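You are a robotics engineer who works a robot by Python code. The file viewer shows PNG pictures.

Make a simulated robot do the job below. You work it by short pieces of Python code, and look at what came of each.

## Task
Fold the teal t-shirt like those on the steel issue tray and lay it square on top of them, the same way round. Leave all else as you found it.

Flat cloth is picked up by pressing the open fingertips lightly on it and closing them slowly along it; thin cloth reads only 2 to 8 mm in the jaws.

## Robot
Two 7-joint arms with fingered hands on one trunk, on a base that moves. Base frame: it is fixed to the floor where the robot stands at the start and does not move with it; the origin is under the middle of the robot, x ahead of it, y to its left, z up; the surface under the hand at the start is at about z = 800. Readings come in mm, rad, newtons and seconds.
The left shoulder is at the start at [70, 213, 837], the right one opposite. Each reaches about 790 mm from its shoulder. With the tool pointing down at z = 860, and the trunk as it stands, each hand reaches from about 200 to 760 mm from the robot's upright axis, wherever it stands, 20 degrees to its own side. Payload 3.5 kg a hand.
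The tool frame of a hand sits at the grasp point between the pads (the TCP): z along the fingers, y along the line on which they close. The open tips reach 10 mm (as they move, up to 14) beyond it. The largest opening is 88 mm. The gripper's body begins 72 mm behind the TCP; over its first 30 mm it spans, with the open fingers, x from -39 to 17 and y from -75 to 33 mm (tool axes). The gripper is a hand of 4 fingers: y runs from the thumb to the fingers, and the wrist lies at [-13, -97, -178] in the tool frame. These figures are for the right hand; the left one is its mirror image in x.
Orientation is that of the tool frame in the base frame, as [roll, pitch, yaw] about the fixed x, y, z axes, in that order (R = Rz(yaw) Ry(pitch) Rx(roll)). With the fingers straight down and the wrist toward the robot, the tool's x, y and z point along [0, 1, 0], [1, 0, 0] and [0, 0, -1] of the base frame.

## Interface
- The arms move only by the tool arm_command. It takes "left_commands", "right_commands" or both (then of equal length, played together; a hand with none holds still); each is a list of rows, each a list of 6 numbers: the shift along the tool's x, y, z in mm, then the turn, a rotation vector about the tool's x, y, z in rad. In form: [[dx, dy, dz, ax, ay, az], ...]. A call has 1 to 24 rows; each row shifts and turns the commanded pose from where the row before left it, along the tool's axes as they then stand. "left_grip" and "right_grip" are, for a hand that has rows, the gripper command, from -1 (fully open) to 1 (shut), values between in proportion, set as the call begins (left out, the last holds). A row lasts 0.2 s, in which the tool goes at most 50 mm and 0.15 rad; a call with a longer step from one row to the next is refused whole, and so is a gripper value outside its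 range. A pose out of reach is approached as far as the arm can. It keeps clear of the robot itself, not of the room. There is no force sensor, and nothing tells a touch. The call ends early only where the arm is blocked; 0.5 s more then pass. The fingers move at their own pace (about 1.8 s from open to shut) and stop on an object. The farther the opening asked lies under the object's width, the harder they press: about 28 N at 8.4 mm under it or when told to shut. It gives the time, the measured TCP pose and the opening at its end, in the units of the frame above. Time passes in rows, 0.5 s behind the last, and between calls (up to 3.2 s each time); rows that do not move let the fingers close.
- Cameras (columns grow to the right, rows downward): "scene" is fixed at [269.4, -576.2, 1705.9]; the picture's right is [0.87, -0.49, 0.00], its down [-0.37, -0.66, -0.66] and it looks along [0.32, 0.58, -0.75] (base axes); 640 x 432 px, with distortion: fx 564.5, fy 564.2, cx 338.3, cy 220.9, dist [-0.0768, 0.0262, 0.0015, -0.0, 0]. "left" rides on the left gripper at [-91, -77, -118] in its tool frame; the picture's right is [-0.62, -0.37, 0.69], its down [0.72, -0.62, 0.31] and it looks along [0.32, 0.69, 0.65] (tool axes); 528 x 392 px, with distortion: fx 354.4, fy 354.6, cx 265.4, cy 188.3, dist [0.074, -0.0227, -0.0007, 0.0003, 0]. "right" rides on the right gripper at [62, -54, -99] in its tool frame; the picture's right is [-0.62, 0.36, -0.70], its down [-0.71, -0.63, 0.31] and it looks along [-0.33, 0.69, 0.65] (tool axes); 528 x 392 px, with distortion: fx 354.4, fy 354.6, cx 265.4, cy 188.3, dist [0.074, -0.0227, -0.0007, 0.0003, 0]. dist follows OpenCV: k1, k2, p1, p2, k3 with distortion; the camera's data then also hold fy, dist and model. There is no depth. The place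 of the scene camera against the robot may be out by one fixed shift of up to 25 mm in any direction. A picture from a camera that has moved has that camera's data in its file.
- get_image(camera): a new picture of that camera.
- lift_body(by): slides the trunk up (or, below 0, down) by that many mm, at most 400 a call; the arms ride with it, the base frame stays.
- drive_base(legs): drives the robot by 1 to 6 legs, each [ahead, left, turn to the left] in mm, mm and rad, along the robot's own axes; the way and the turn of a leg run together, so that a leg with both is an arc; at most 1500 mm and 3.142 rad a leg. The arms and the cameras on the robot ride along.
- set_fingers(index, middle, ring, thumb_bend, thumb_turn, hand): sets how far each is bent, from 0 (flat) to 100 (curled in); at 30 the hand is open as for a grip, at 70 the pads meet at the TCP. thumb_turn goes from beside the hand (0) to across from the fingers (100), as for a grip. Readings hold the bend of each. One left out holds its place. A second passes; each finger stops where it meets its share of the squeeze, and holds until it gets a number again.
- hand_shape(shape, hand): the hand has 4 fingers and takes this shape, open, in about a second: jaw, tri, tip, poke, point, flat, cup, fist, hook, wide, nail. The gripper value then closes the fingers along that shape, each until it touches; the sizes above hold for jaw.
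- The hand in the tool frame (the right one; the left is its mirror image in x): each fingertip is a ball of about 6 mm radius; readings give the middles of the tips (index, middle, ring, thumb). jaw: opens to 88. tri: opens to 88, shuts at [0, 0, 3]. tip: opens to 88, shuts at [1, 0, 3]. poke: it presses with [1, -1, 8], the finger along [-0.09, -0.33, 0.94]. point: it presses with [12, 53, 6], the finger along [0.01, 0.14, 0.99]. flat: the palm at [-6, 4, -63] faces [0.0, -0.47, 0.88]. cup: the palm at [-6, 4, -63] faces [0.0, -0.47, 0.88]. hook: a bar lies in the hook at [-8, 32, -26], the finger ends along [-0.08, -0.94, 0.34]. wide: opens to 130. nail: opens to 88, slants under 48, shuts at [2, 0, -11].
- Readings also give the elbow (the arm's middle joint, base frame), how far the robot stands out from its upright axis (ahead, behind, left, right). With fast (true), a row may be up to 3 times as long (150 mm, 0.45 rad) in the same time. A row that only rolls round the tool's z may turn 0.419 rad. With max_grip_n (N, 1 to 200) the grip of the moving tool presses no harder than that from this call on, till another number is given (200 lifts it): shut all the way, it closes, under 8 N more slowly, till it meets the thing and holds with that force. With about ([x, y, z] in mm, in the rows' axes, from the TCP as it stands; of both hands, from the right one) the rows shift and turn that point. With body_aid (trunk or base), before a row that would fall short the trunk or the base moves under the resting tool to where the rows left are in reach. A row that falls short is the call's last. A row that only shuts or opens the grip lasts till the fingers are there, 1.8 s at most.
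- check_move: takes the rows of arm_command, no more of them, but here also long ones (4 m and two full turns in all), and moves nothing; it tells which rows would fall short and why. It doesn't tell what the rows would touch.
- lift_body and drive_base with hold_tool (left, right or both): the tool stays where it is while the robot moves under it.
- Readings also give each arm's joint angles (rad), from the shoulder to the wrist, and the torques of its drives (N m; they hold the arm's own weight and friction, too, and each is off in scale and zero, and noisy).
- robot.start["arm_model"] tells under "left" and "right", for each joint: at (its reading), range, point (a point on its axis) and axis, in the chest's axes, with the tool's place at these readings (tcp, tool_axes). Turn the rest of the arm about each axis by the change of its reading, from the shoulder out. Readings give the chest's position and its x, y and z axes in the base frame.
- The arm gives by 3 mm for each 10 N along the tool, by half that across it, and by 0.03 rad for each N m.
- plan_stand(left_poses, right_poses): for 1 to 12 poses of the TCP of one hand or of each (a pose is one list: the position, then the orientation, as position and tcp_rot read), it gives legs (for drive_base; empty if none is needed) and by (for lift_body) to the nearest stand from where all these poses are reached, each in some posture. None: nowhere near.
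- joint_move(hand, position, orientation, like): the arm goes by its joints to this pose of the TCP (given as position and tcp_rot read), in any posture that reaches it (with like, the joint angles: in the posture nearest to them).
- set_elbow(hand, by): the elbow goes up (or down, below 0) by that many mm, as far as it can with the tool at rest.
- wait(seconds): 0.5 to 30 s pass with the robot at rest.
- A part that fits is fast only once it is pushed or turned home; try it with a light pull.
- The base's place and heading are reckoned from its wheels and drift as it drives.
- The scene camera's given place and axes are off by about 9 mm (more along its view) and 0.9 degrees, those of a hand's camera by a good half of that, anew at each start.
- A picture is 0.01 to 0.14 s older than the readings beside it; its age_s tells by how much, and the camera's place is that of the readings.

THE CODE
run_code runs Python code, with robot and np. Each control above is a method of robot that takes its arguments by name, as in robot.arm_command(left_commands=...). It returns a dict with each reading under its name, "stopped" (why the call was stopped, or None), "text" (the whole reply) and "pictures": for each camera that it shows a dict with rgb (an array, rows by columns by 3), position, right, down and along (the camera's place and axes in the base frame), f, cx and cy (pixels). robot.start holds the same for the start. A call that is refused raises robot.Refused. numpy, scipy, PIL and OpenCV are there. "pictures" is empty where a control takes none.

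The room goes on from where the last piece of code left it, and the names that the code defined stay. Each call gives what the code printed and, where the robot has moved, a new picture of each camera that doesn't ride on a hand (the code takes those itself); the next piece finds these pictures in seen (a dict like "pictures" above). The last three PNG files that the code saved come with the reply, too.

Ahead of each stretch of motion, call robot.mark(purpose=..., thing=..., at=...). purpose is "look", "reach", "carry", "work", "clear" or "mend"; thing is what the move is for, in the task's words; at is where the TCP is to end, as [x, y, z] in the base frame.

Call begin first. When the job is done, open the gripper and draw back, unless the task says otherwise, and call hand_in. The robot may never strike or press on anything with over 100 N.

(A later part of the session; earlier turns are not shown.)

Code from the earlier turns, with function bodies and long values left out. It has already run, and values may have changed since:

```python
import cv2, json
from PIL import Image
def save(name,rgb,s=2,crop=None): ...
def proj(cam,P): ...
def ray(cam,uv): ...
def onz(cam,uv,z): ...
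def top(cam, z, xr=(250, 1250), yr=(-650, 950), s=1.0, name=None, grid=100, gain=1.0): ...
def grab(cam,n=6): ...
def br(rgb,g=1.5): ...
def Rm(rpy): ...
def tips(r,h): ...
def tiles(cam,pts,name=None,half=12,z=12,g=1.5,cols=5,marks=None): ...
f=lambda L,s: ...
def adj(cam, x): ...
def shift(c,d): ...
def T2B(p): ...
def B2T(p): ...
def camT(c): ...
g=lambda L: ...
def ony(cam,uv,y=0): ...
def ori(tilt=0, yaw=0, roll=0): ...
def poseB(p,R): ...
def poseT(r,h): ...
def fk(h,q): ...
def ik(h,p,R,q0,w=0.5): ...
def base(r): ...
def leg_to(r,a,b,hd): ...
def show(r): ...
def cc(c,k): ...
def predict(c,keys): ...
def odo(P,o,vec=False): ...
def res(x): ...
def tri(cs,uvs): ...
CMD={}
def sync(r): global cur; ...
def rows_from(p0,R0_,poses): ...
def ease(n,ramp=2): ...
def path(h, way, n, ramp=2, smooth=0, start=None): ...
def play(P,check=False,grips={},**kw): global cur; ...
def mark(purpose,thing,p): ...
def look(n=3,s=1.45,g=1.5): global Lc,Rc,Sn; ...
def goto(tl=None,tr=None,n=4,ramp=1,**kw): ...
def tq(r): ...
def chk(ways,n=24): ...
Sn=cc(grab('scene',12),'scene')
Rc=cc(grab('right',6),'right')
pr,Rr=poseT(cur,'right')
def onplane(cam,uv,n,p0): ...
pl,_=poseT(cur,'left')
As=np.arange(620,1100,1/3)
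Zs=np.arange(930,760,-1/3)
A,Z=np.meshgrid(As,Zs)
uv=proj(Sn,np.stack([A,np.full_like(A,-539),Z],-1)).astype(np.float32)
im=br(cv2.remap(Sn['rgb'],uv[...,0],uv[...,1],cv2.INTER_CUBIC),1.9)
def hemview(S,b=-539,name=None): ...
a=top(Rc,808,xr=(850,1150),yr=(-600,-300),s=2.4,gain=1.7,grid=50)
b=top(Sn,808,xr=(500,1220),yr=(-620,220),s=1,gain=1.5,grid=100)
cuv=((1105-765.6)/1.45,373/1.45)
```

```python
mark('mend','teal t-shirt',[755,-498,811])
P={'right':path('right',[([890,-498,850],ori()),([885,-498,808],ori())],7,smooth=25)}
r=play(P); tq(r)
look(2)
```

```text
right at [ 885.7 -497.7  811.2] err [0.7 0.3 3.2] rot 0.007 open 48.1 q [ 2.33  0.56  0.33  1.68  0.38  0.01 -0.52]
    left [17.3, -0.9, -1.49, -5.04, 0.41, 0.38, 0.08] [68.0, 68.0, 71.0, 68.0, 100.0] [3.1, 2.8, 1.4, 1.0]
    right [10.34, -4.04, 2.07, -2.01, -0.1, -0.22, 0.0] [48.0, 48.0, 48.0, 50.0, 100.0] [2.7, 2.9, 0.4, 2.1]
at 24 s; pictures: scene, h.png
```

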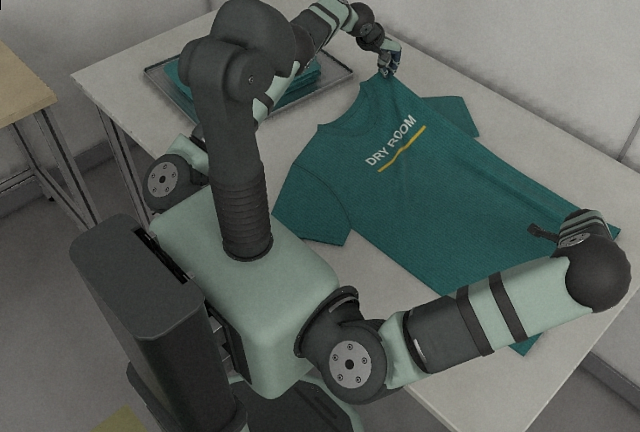

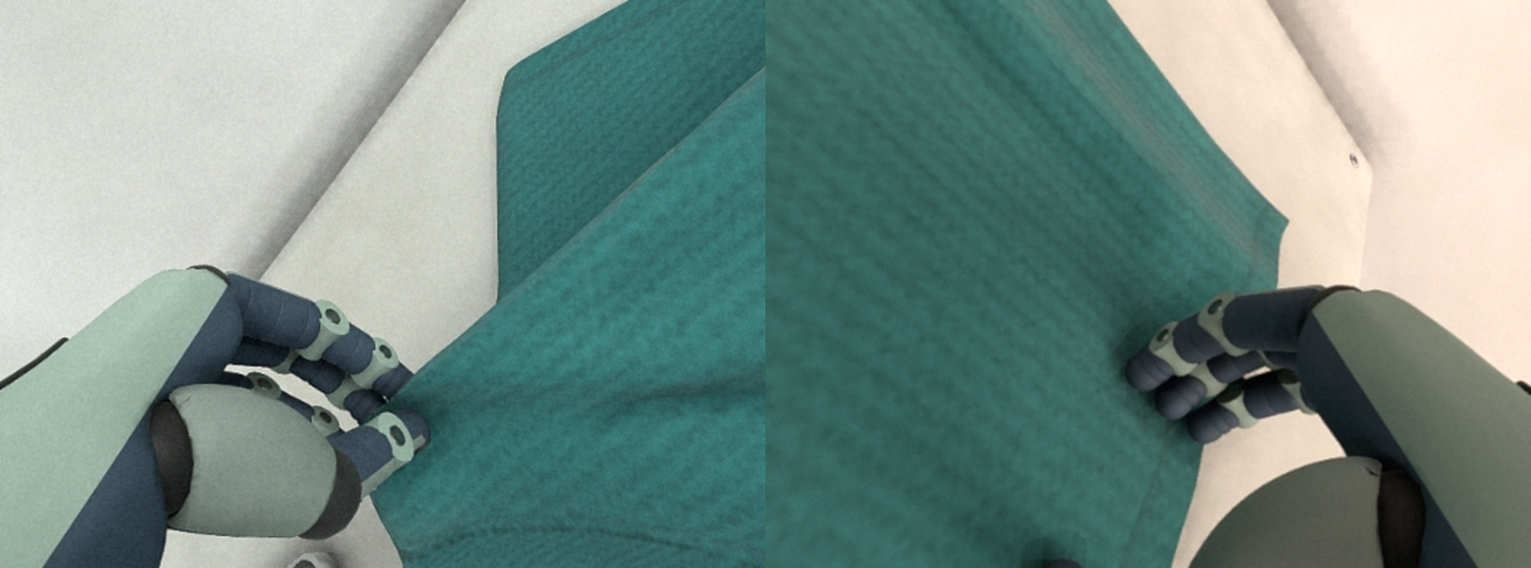

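```python
r=goto([920,100,890],[760,-498,808],n=7,ramp=2); tq(r)
look(3)
a=top(Rc,807,xr=(750,1110),yr=(-600,-300),s=2,gain=1.7,grid=50)
b=top(Sn,807,xr=(450,1170),yr=(-620,220),s=1,gain=1.5,grid=100)
Image.fromarray(np.hstack([a,b])).save('a.png')
```

```text
left at [918.5 100.3 890.8] err [-1.5  0.3  0.8] rot 0.006 open 4.9 q [ 2.29 -0.13 -0.67  1.43 -0.69 -0.18  0.22]
right at [ 761.2 -496.8  811.4] err [1.2 1.2 3.4] rot 0.014 open 47.5 q [ 2.65  0.77  0.18  2.22  0.49  0.28 -0.52]
    left [16.68, -0.46, -3.31, -4.53, 0.21, 0.4, 0.08] [68.0, 68.0, 71.0, 68.0, 100.0] [3.1, 2.8, 1.4, 1.0]
    right [6.14, -5.72, 1.0, 0.04, 0.38, -0.81, 0.02] [49.0, 49.0, 48.0, 50.0, 100.0] [2.8, 2.9, 0.4, 2.1]
at 27 s; pictures: scene, h.png, a.png
```

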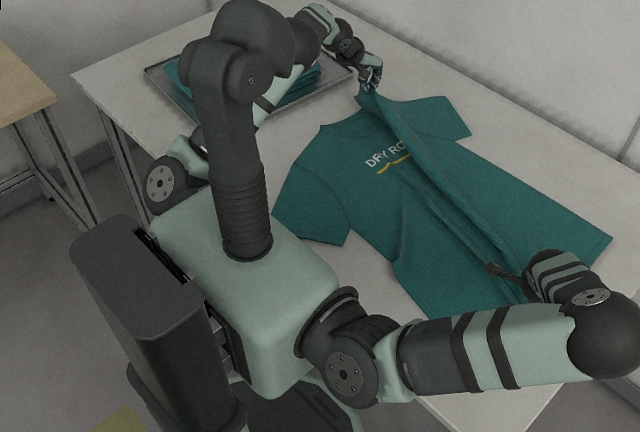

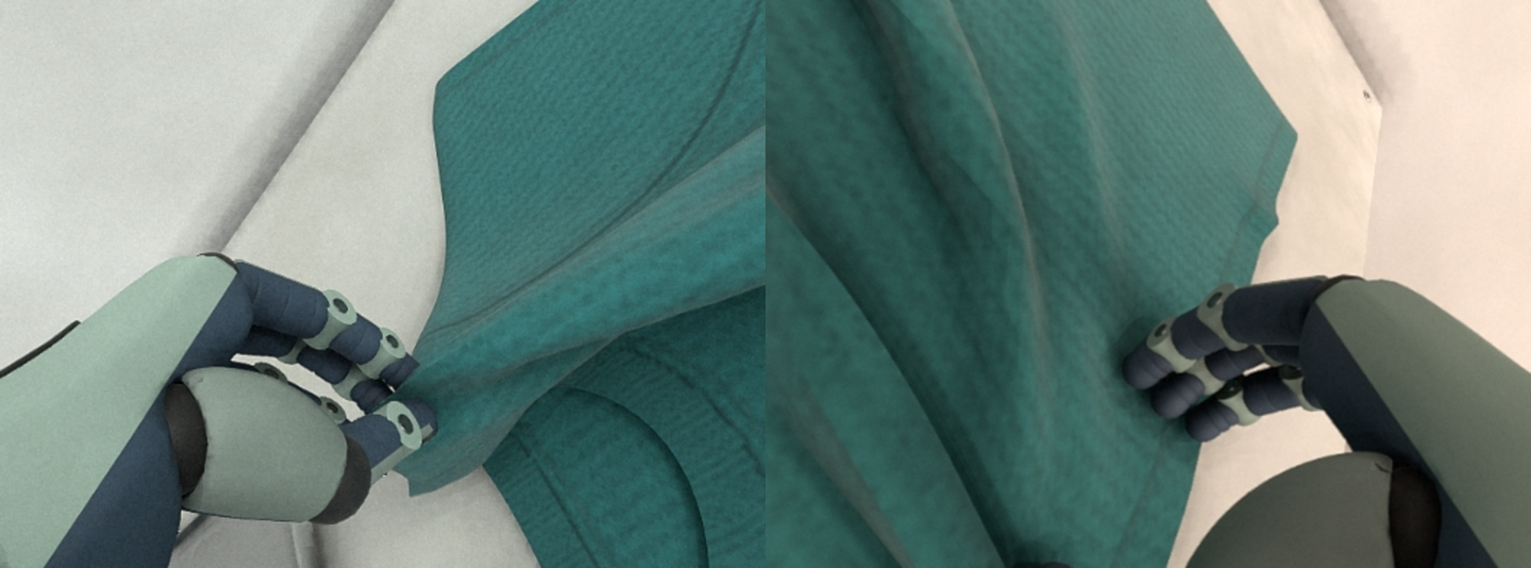

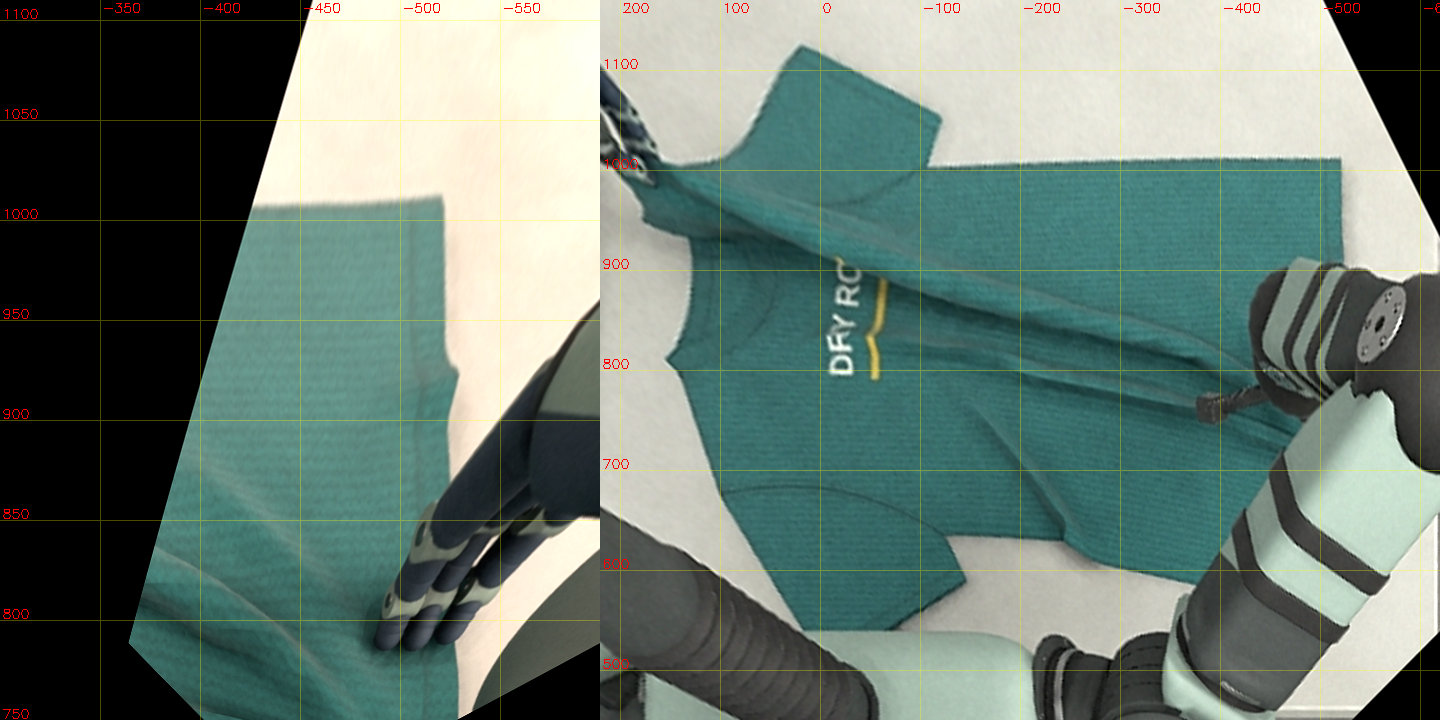

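```python
mark('mend','teal t-shirt',[905,-497,811])
O=ori(0.7)
P={'right':path('right',[([765,-498,845],O),([900,-497,848],O),([905,-497,825],O)],8,smooth=20)}
r=play(P,grips={'right':-0.68})
look(2)
a=top(Rc,806,xr=(780,1080),yr=(-600,-350),s=2.4,gain=1.7,grid=50,name='a.png')
r=goto(None,[905,-497,807],n=3); tq(r); print(r['right_fingertips'])
```

```text
right at [ 904.5 -496.4  825.4] err [-0.5  0.6  0.4] rot 0.004 open 73.6 q [ 2.32  0.53  0.34  1.6   0.38 -0.05 -0.52]
right at [ 904.8 -496.4  810.7] err [-0.2  0.6  3.7] rot 0.008 open 73.3 q [ 2.28  0.53  0.34  1.59  0.36 -0.02 -0.52]
    left [15.42, -0.45, -3.04, -4.3, 0.35, 0.39, 0.07] [68.0, 68.0, 71.0, 68.0, 100.0] [3.1, 2.8, 1.4, 1.0]
    right [10.41, -3.01, 1.67, -1.89, 0.04, -0.26, -0.03] [36.0, 37.0, 36.0, 37.0, 98.0] [2.8, 2.3, -0.4, 2.7]
[[5.4, 43.6, 2.8], [-8.8, 43.3, 2.3], [-23.9, 42.8, -0.4], [-0.6, -44.9, 2.7]]
at 30 s; pictures: scene, h.png, a.png
```

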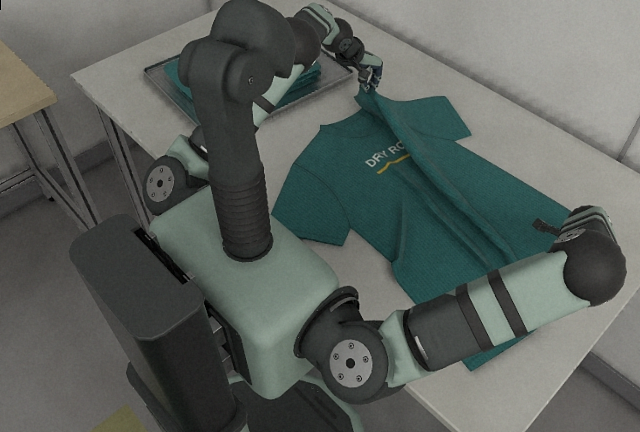

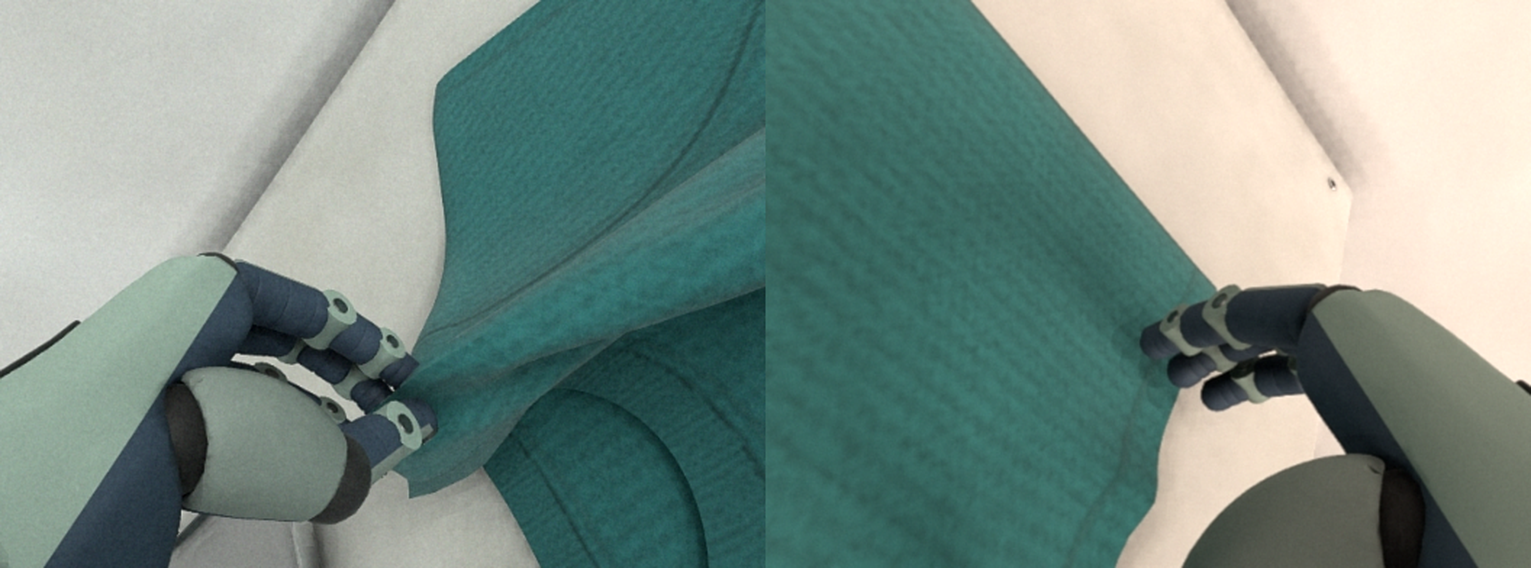

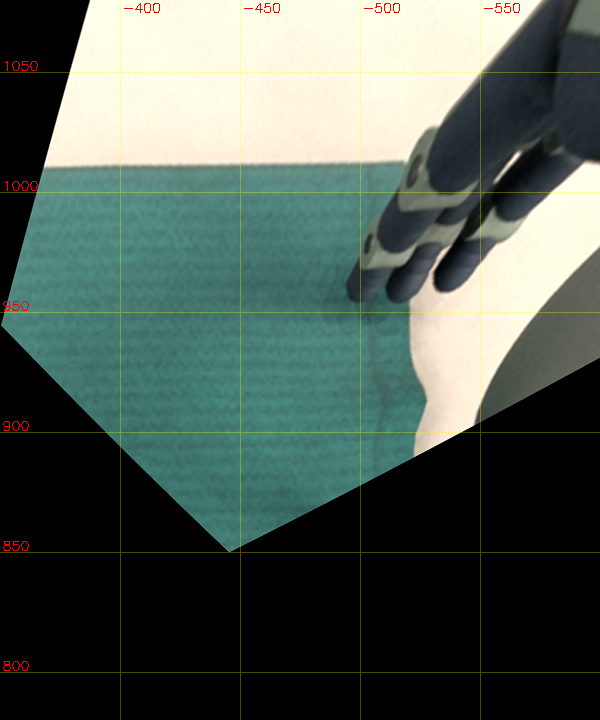

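```python
r=goto(None,[905,-497,806],n=8,grips={'right':1}); tq(r); print(r['right_fingertips'])
look(3); pr,_=poseT(cur,'right')
save('a.png',br(Rc['rgb'],1.8),3)
```

```text
right at [ 905.9 -495.8  811.7] err [0.9 1.2 5.7] rot 0.006 open 34.7 q [ 2.28  0.53  0.34  1.59  0.36 -0.03 -0.52]
    left [16.3, -1.57, -3.33, -3.74, 0.24, 0.5, 0.03] [68.0, 68.0, 71.0, 68.0, 100.0] [3.1, 2.8, 1.4, 1.0]
    right [10.11, -2.35, 1.11, -0.97, 0.26, -0.3, -0.06] [61.0, 62.0, 63.0, 47.0, 100.0] [3.5, 3.2, -0.5, 2.7]
[[5.9, 16.1, 3.5], [-9.4, 13.7, 3.2], [-22.7, 14.1, -0.5], [-1.1, -33.4, 2.7]]
at 34 s; pictures: scene, h.png, a.png
```

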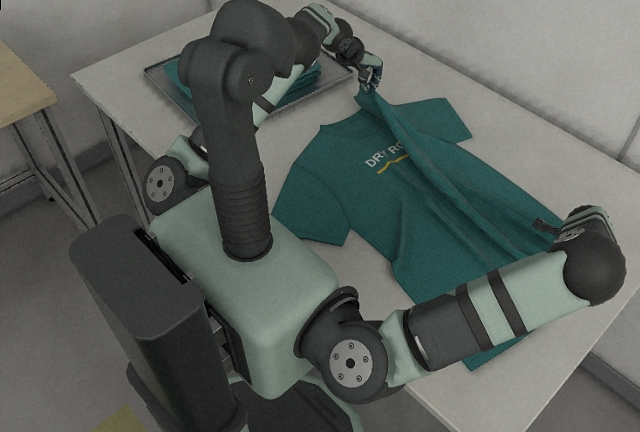

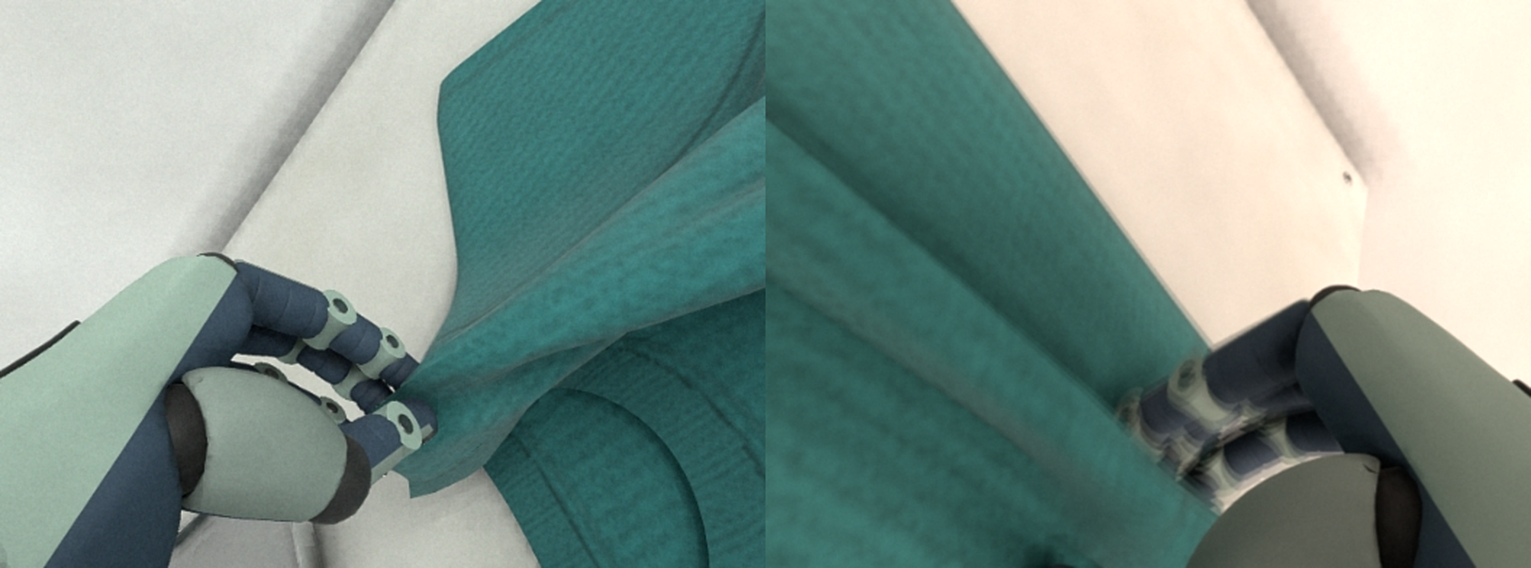

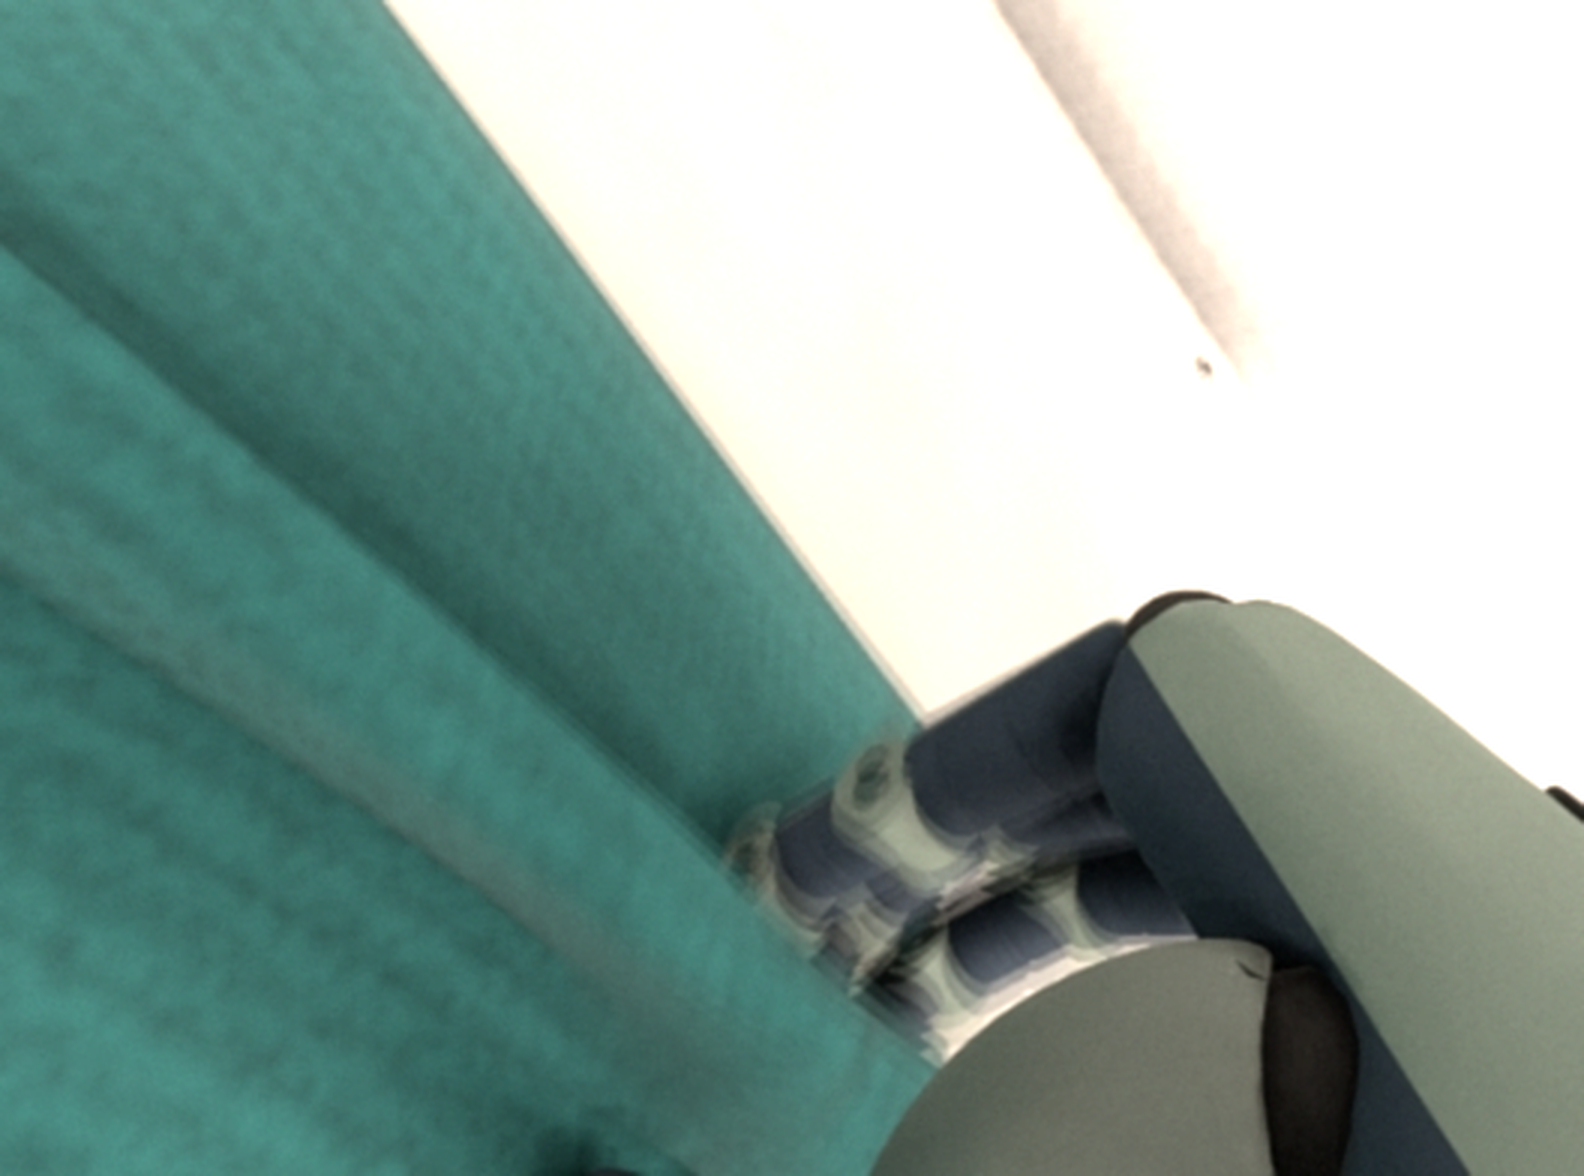

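```python
r=goto(None,[905,-497,808.5],n=1); tq(r); print(r['right_fingertips'])
for i in range(3):
    if r['right_opening']<9: break
    r=robot.wait(seconds=1); cur=r; print(r['right_opening'],r['right_fingertips'])
look(1); pr,_=poseT(cur,'right')
save('a.png',br(Rc['rgb'],1.8),3)
```

```text
right at [ 904.9 -496.1  811.1] err [-0.1  0.9  2.6] rot 0.005 open 0.0 q [ 2.28  0.53  0.34  1.59  0.36 -0.02 -0.52]
    left [16.25, -1.12, -3.18, -3.95, 0.24, 0.46, 0.02] [68.0, 68.0, 71.0, 68.0, 100.0] [3.1, 2.8, 1.4, 1.0]
    right [12.24, -3.53, 2.11, -2.11, -0.03, 0.07, 0.02] [73.0, 73.0, 72.0, 60.0, 100.0] [1.0, 1.9, 0.4, 1.8]
[[5.2, -3.8, 1.0], [-8.3, -3.9, 1.9], [-24.0, -1.3, 0.4], [-0.3, -17.2, 1.8]]
at 34 s; pictures: scene, h.png, a.png
```

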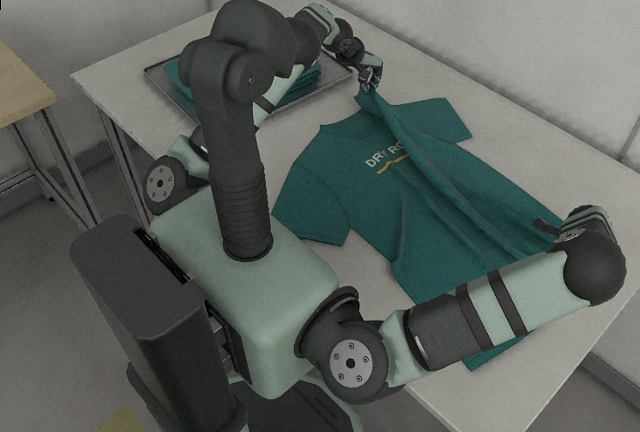

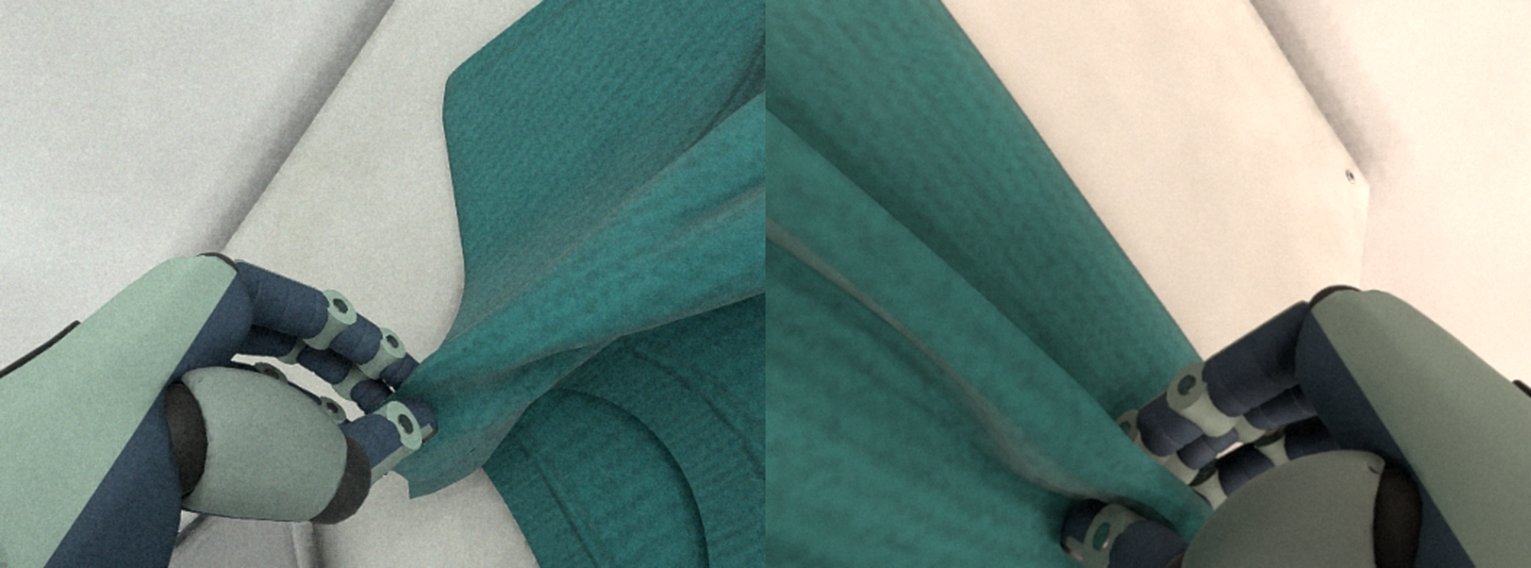

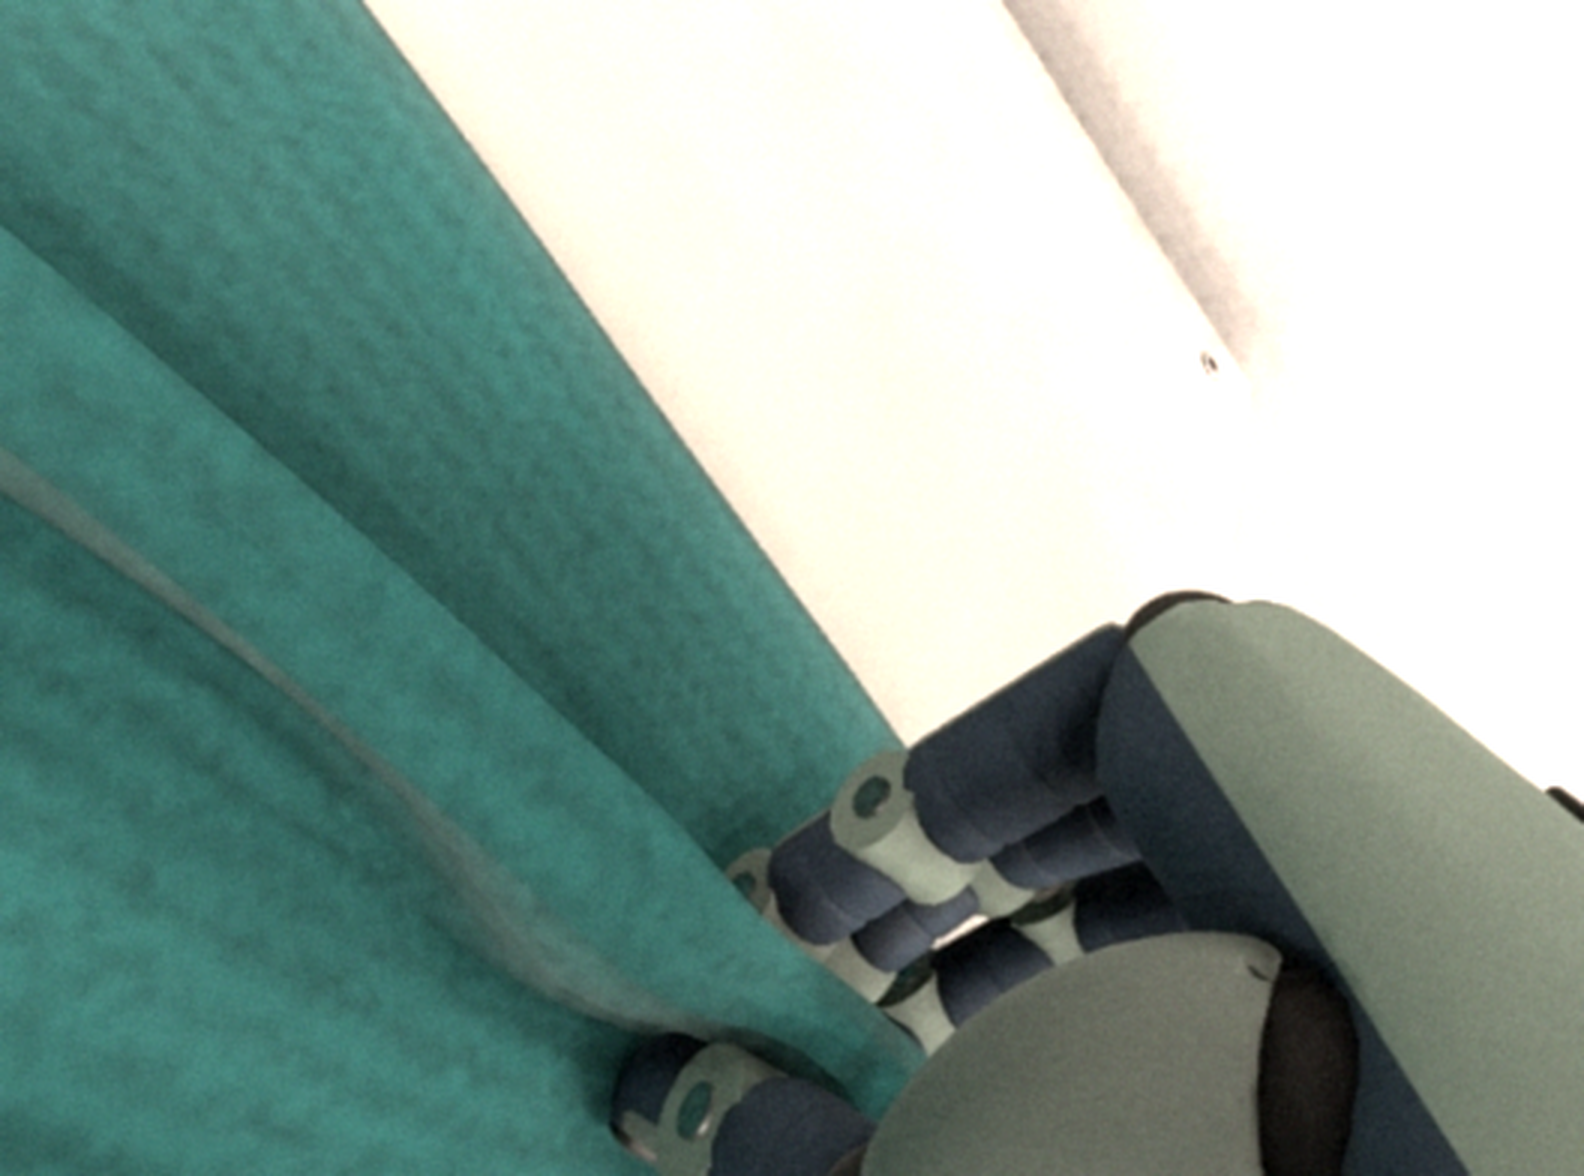

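```python
mark('work','teal t-shirt',[1060,100,1325])
r=goto([930,100,915],([930,-500,910],ori(0)),n=7,ramp=2); tq(r); print(r['right_fingertips'],r['left_fingertips'])
look(3); pr,_=poseT(cur,'right')
save('a.png',br(Sn['rgb'],1.6),4,(300,100,640,400))
```

```text
left at [929.4  99.9 916.1] err [-0.6 -0.1  1.1] rot 0.006 open 4.9 q [ 2.32 -0.1  -0.67  1.35 -0.7  -0.26  0.25]
right at [ 929.3 -499.6  910.6] err [-0.7  0.4  0.6] rot 0.002 open 0.0 q [ 2.42  0.45  0.35  1.41  0.45 -0.32 -0.53]
    left [15.66, -0.61, -3.02, -4.09, 0.37, 0.5, 0.02] [68.0, 68.0, 71.0, 68.0, 100.0] [3.4, 2.8, 1.4, 1.0]
    right [13.88, -2.99, 2.56, -4.17, -0.39, 0.46, 0.03] [72.0, 73.0, 72.0, 60.0, 100.0] [1.0, 1.9, 0.4, 1.8]
[[5.2, -3.8, 1.0], [-8.3, -3.9, 1.9], [-24.0, -1.3, 0.4], [-0.3, -17.2, 1.8]] [[-6.6, 8.9, 3.4], [7.9, 8.8, 2.8], [22.9, 2.9, 1.4], [-2.1, -3.5, 1.0]]
at 37 s; pictures: scene, h.png, a.png
```

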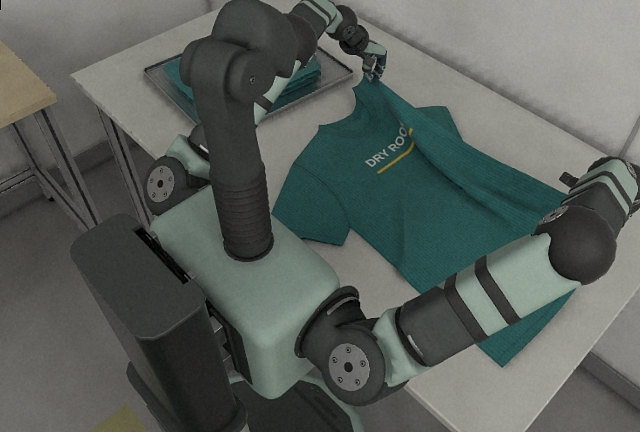

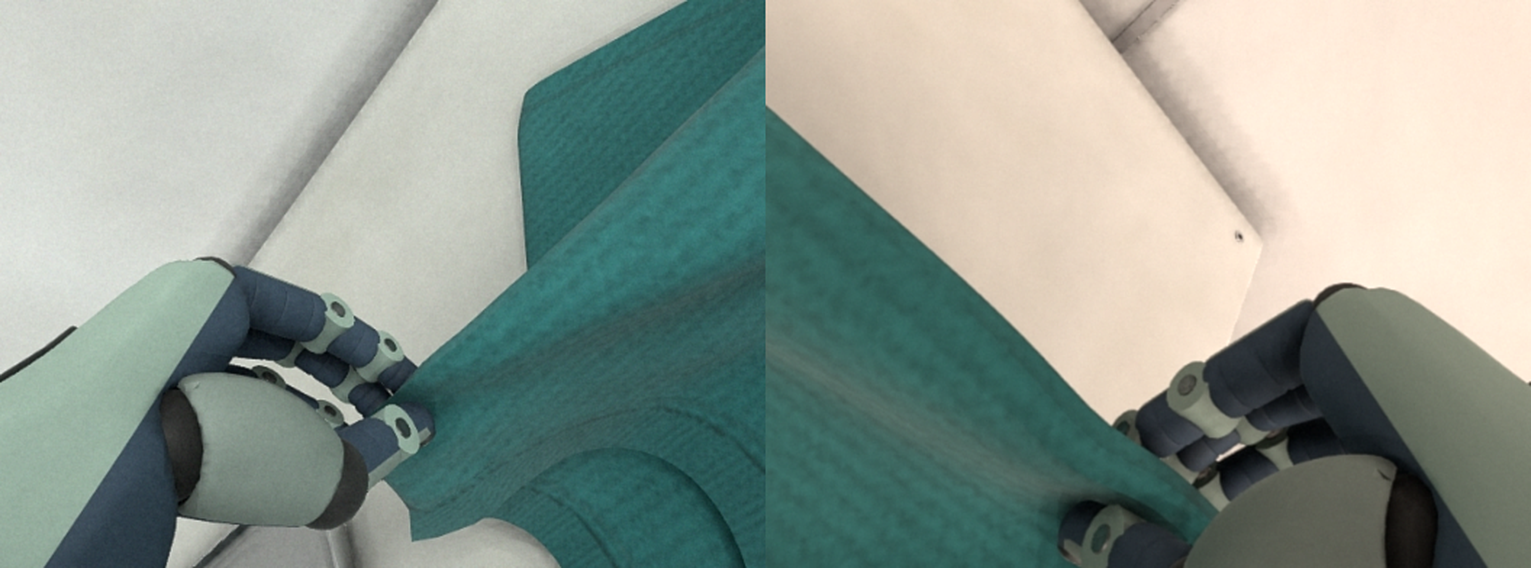

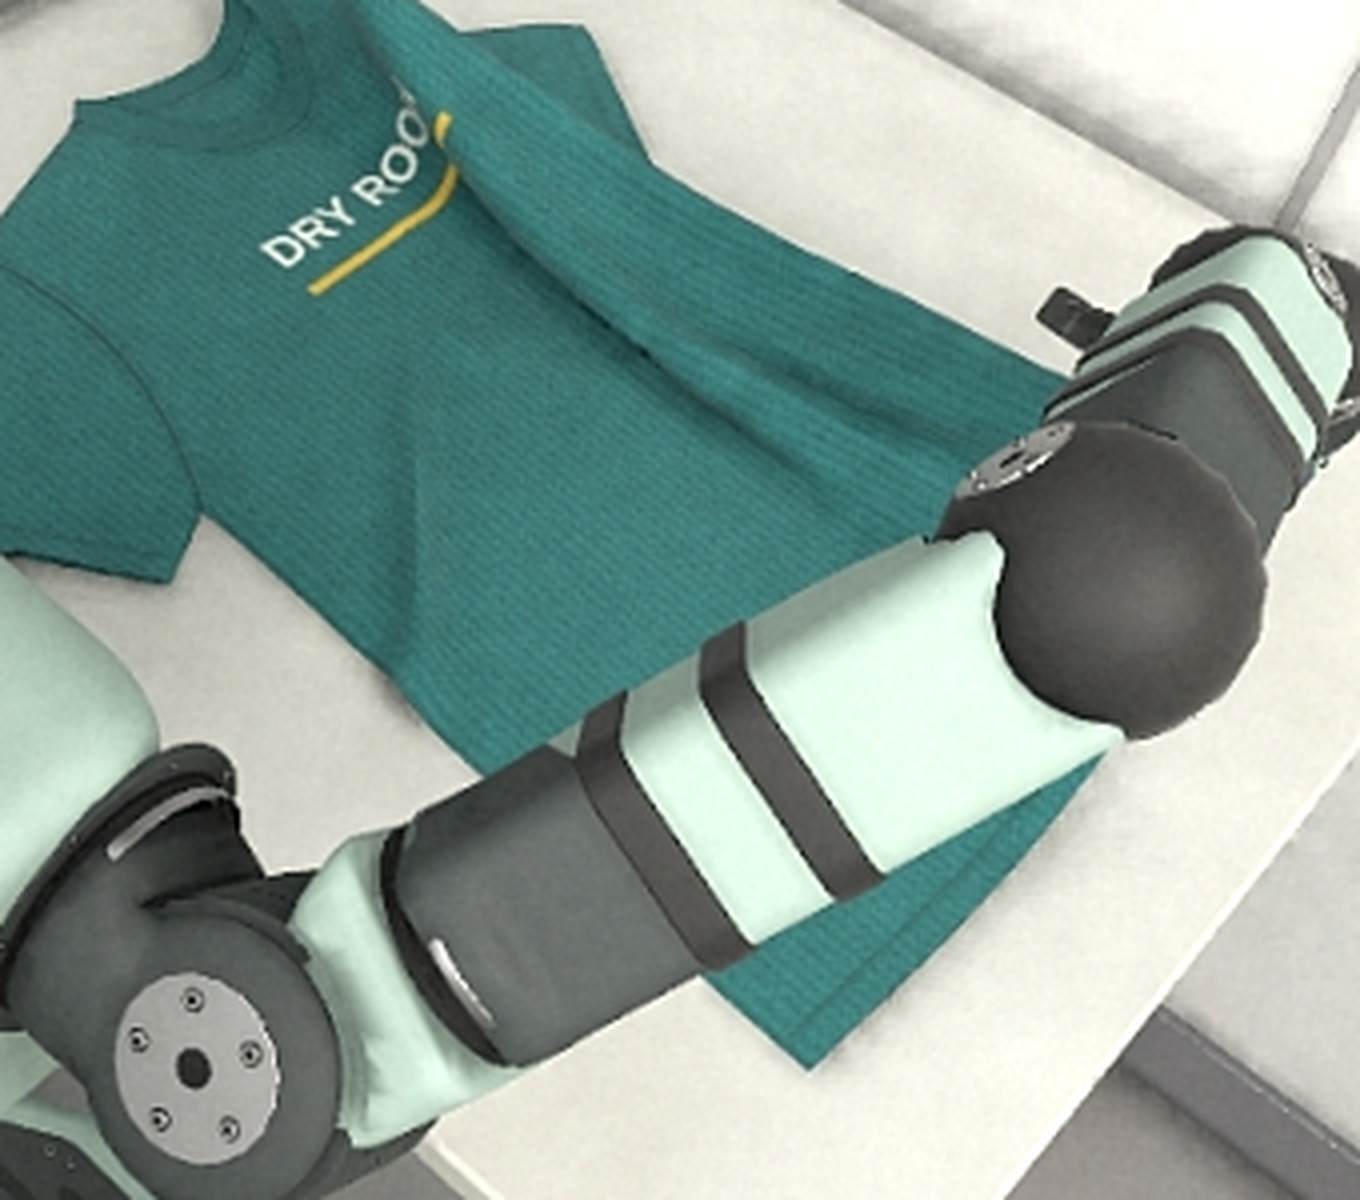

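```python
P={'left':path('left',[([960,102,1030],ori(15)),([1060,102,1085],ori(42))],11,smooth=60),
   'right':path('right',[([966,-513,1026],ori(15)),([1066,-513,1081],ori(42))],11,smooth=60)}
c=play(P,check=True)
if 'every row is in reach' in c['text']:
    r=play(P)
    look(2); save('a.png',br(Sn['rgb'],1.5),2.2)
```

```text
max step 30.9 0.093 every row is in reach
left fingertips at the last pose, as now bent (base frame): [[1001.0, 383.0, 1090.0], [997.0, 397.0, 1090.0], [987.0, 410.0, 1087.0], [989.0, 384.0, 1082.0]]
right fingertips at the last pose, as now bent (base frame): [[1161.0, -199.0, 1079.0], [1165.0, -212.0, 1078.0], [1170.0, -227.0, 1081.0], [1153.0, -206.0, 1069.0]]
left at [1058.8  102.2 1086. ] err [-1.2  0.2  1. ] rot 0.002 open 4.7 q [ 2.31 -0.03 -0.58  1.06 -0.45  0.19  0.3 ]
right at [1064.9 -513.  1081.7] err [-1.1 -0.   0.7] rot 0.004 open 0.0 q [ 2.32  0.46  0.44  1.07  0.11  0.06 -0.62]
at 41 s; pictures: scene, h.png, a.png
```

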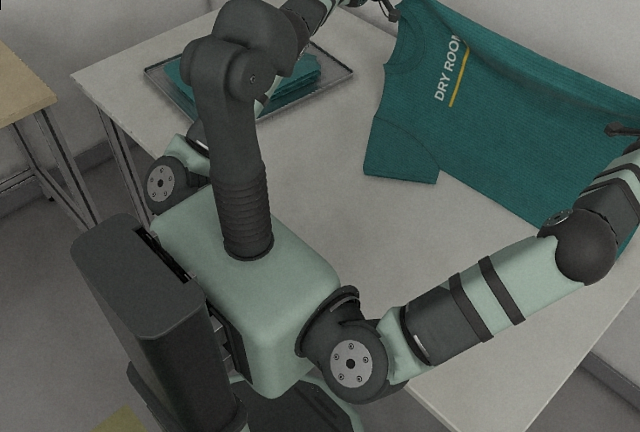

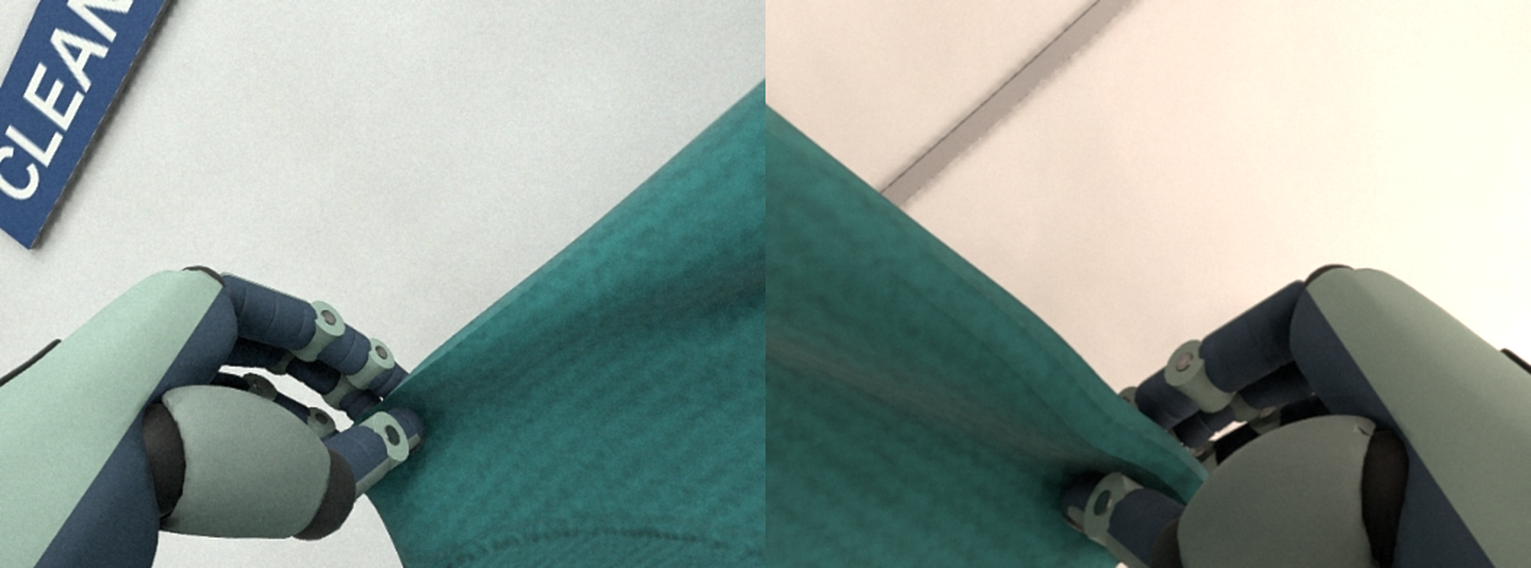

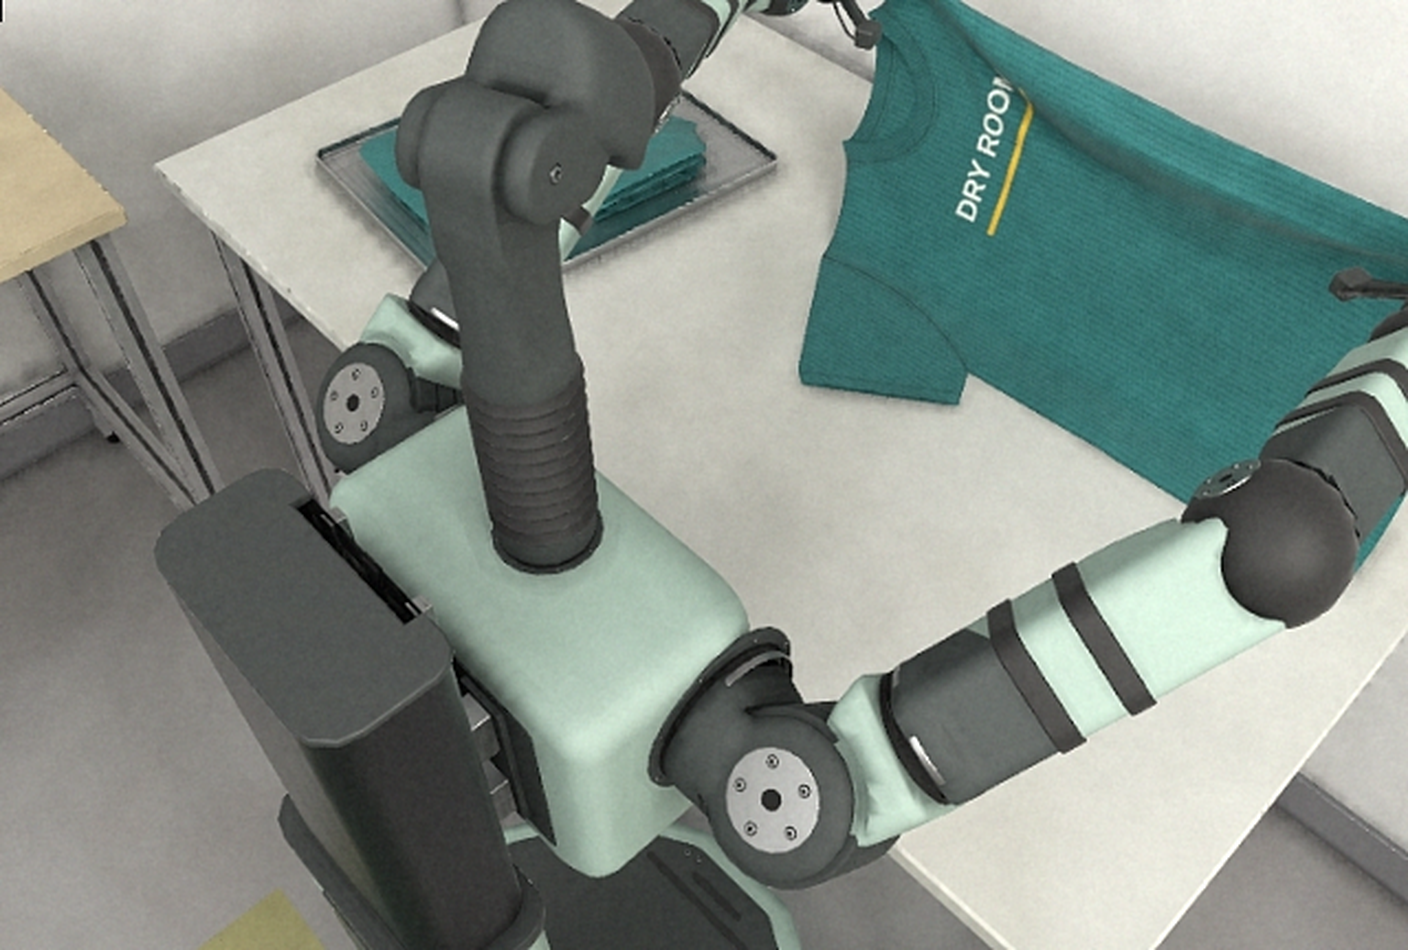

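```python
r=robot.lift_body(by=255); show(r)
dz=r['chest position'][2]-cur['chest position'][2]; print(dz)
for h in CMD: CMD[h]=(CMD[h][0]+[0,0,dz],CMD[h][1])
cur=r
look(2); save('a.png',br(Sn['rgb'],1.5),2.2)
```

```text
t 45.0 stopped None base [ 293.78  -207.947    0.001] chest z 1271.2
left [1059.9  102.  1339.9] z [ 0.67   0.    -0.742] y [ 0.742 -0.001  0.67 ] open 4.7 q [ 2.31 -0.04 -0.61  1.06 -0.46  0.2   0.32] elb [ 595.   12. 1453.]
right [1066.4 -512.6 1335.4] z [ 0.669 -0.001 -0.743] y [0.743 0.003 0.669] open 0.0 q [ 2.32  0.47  0.47  1.07  0.12  0.06 -0.64] elb [ 576. -540. 1435.]
254.10000000000002
at 46 s; pictures: scene, h.png, a.png
```

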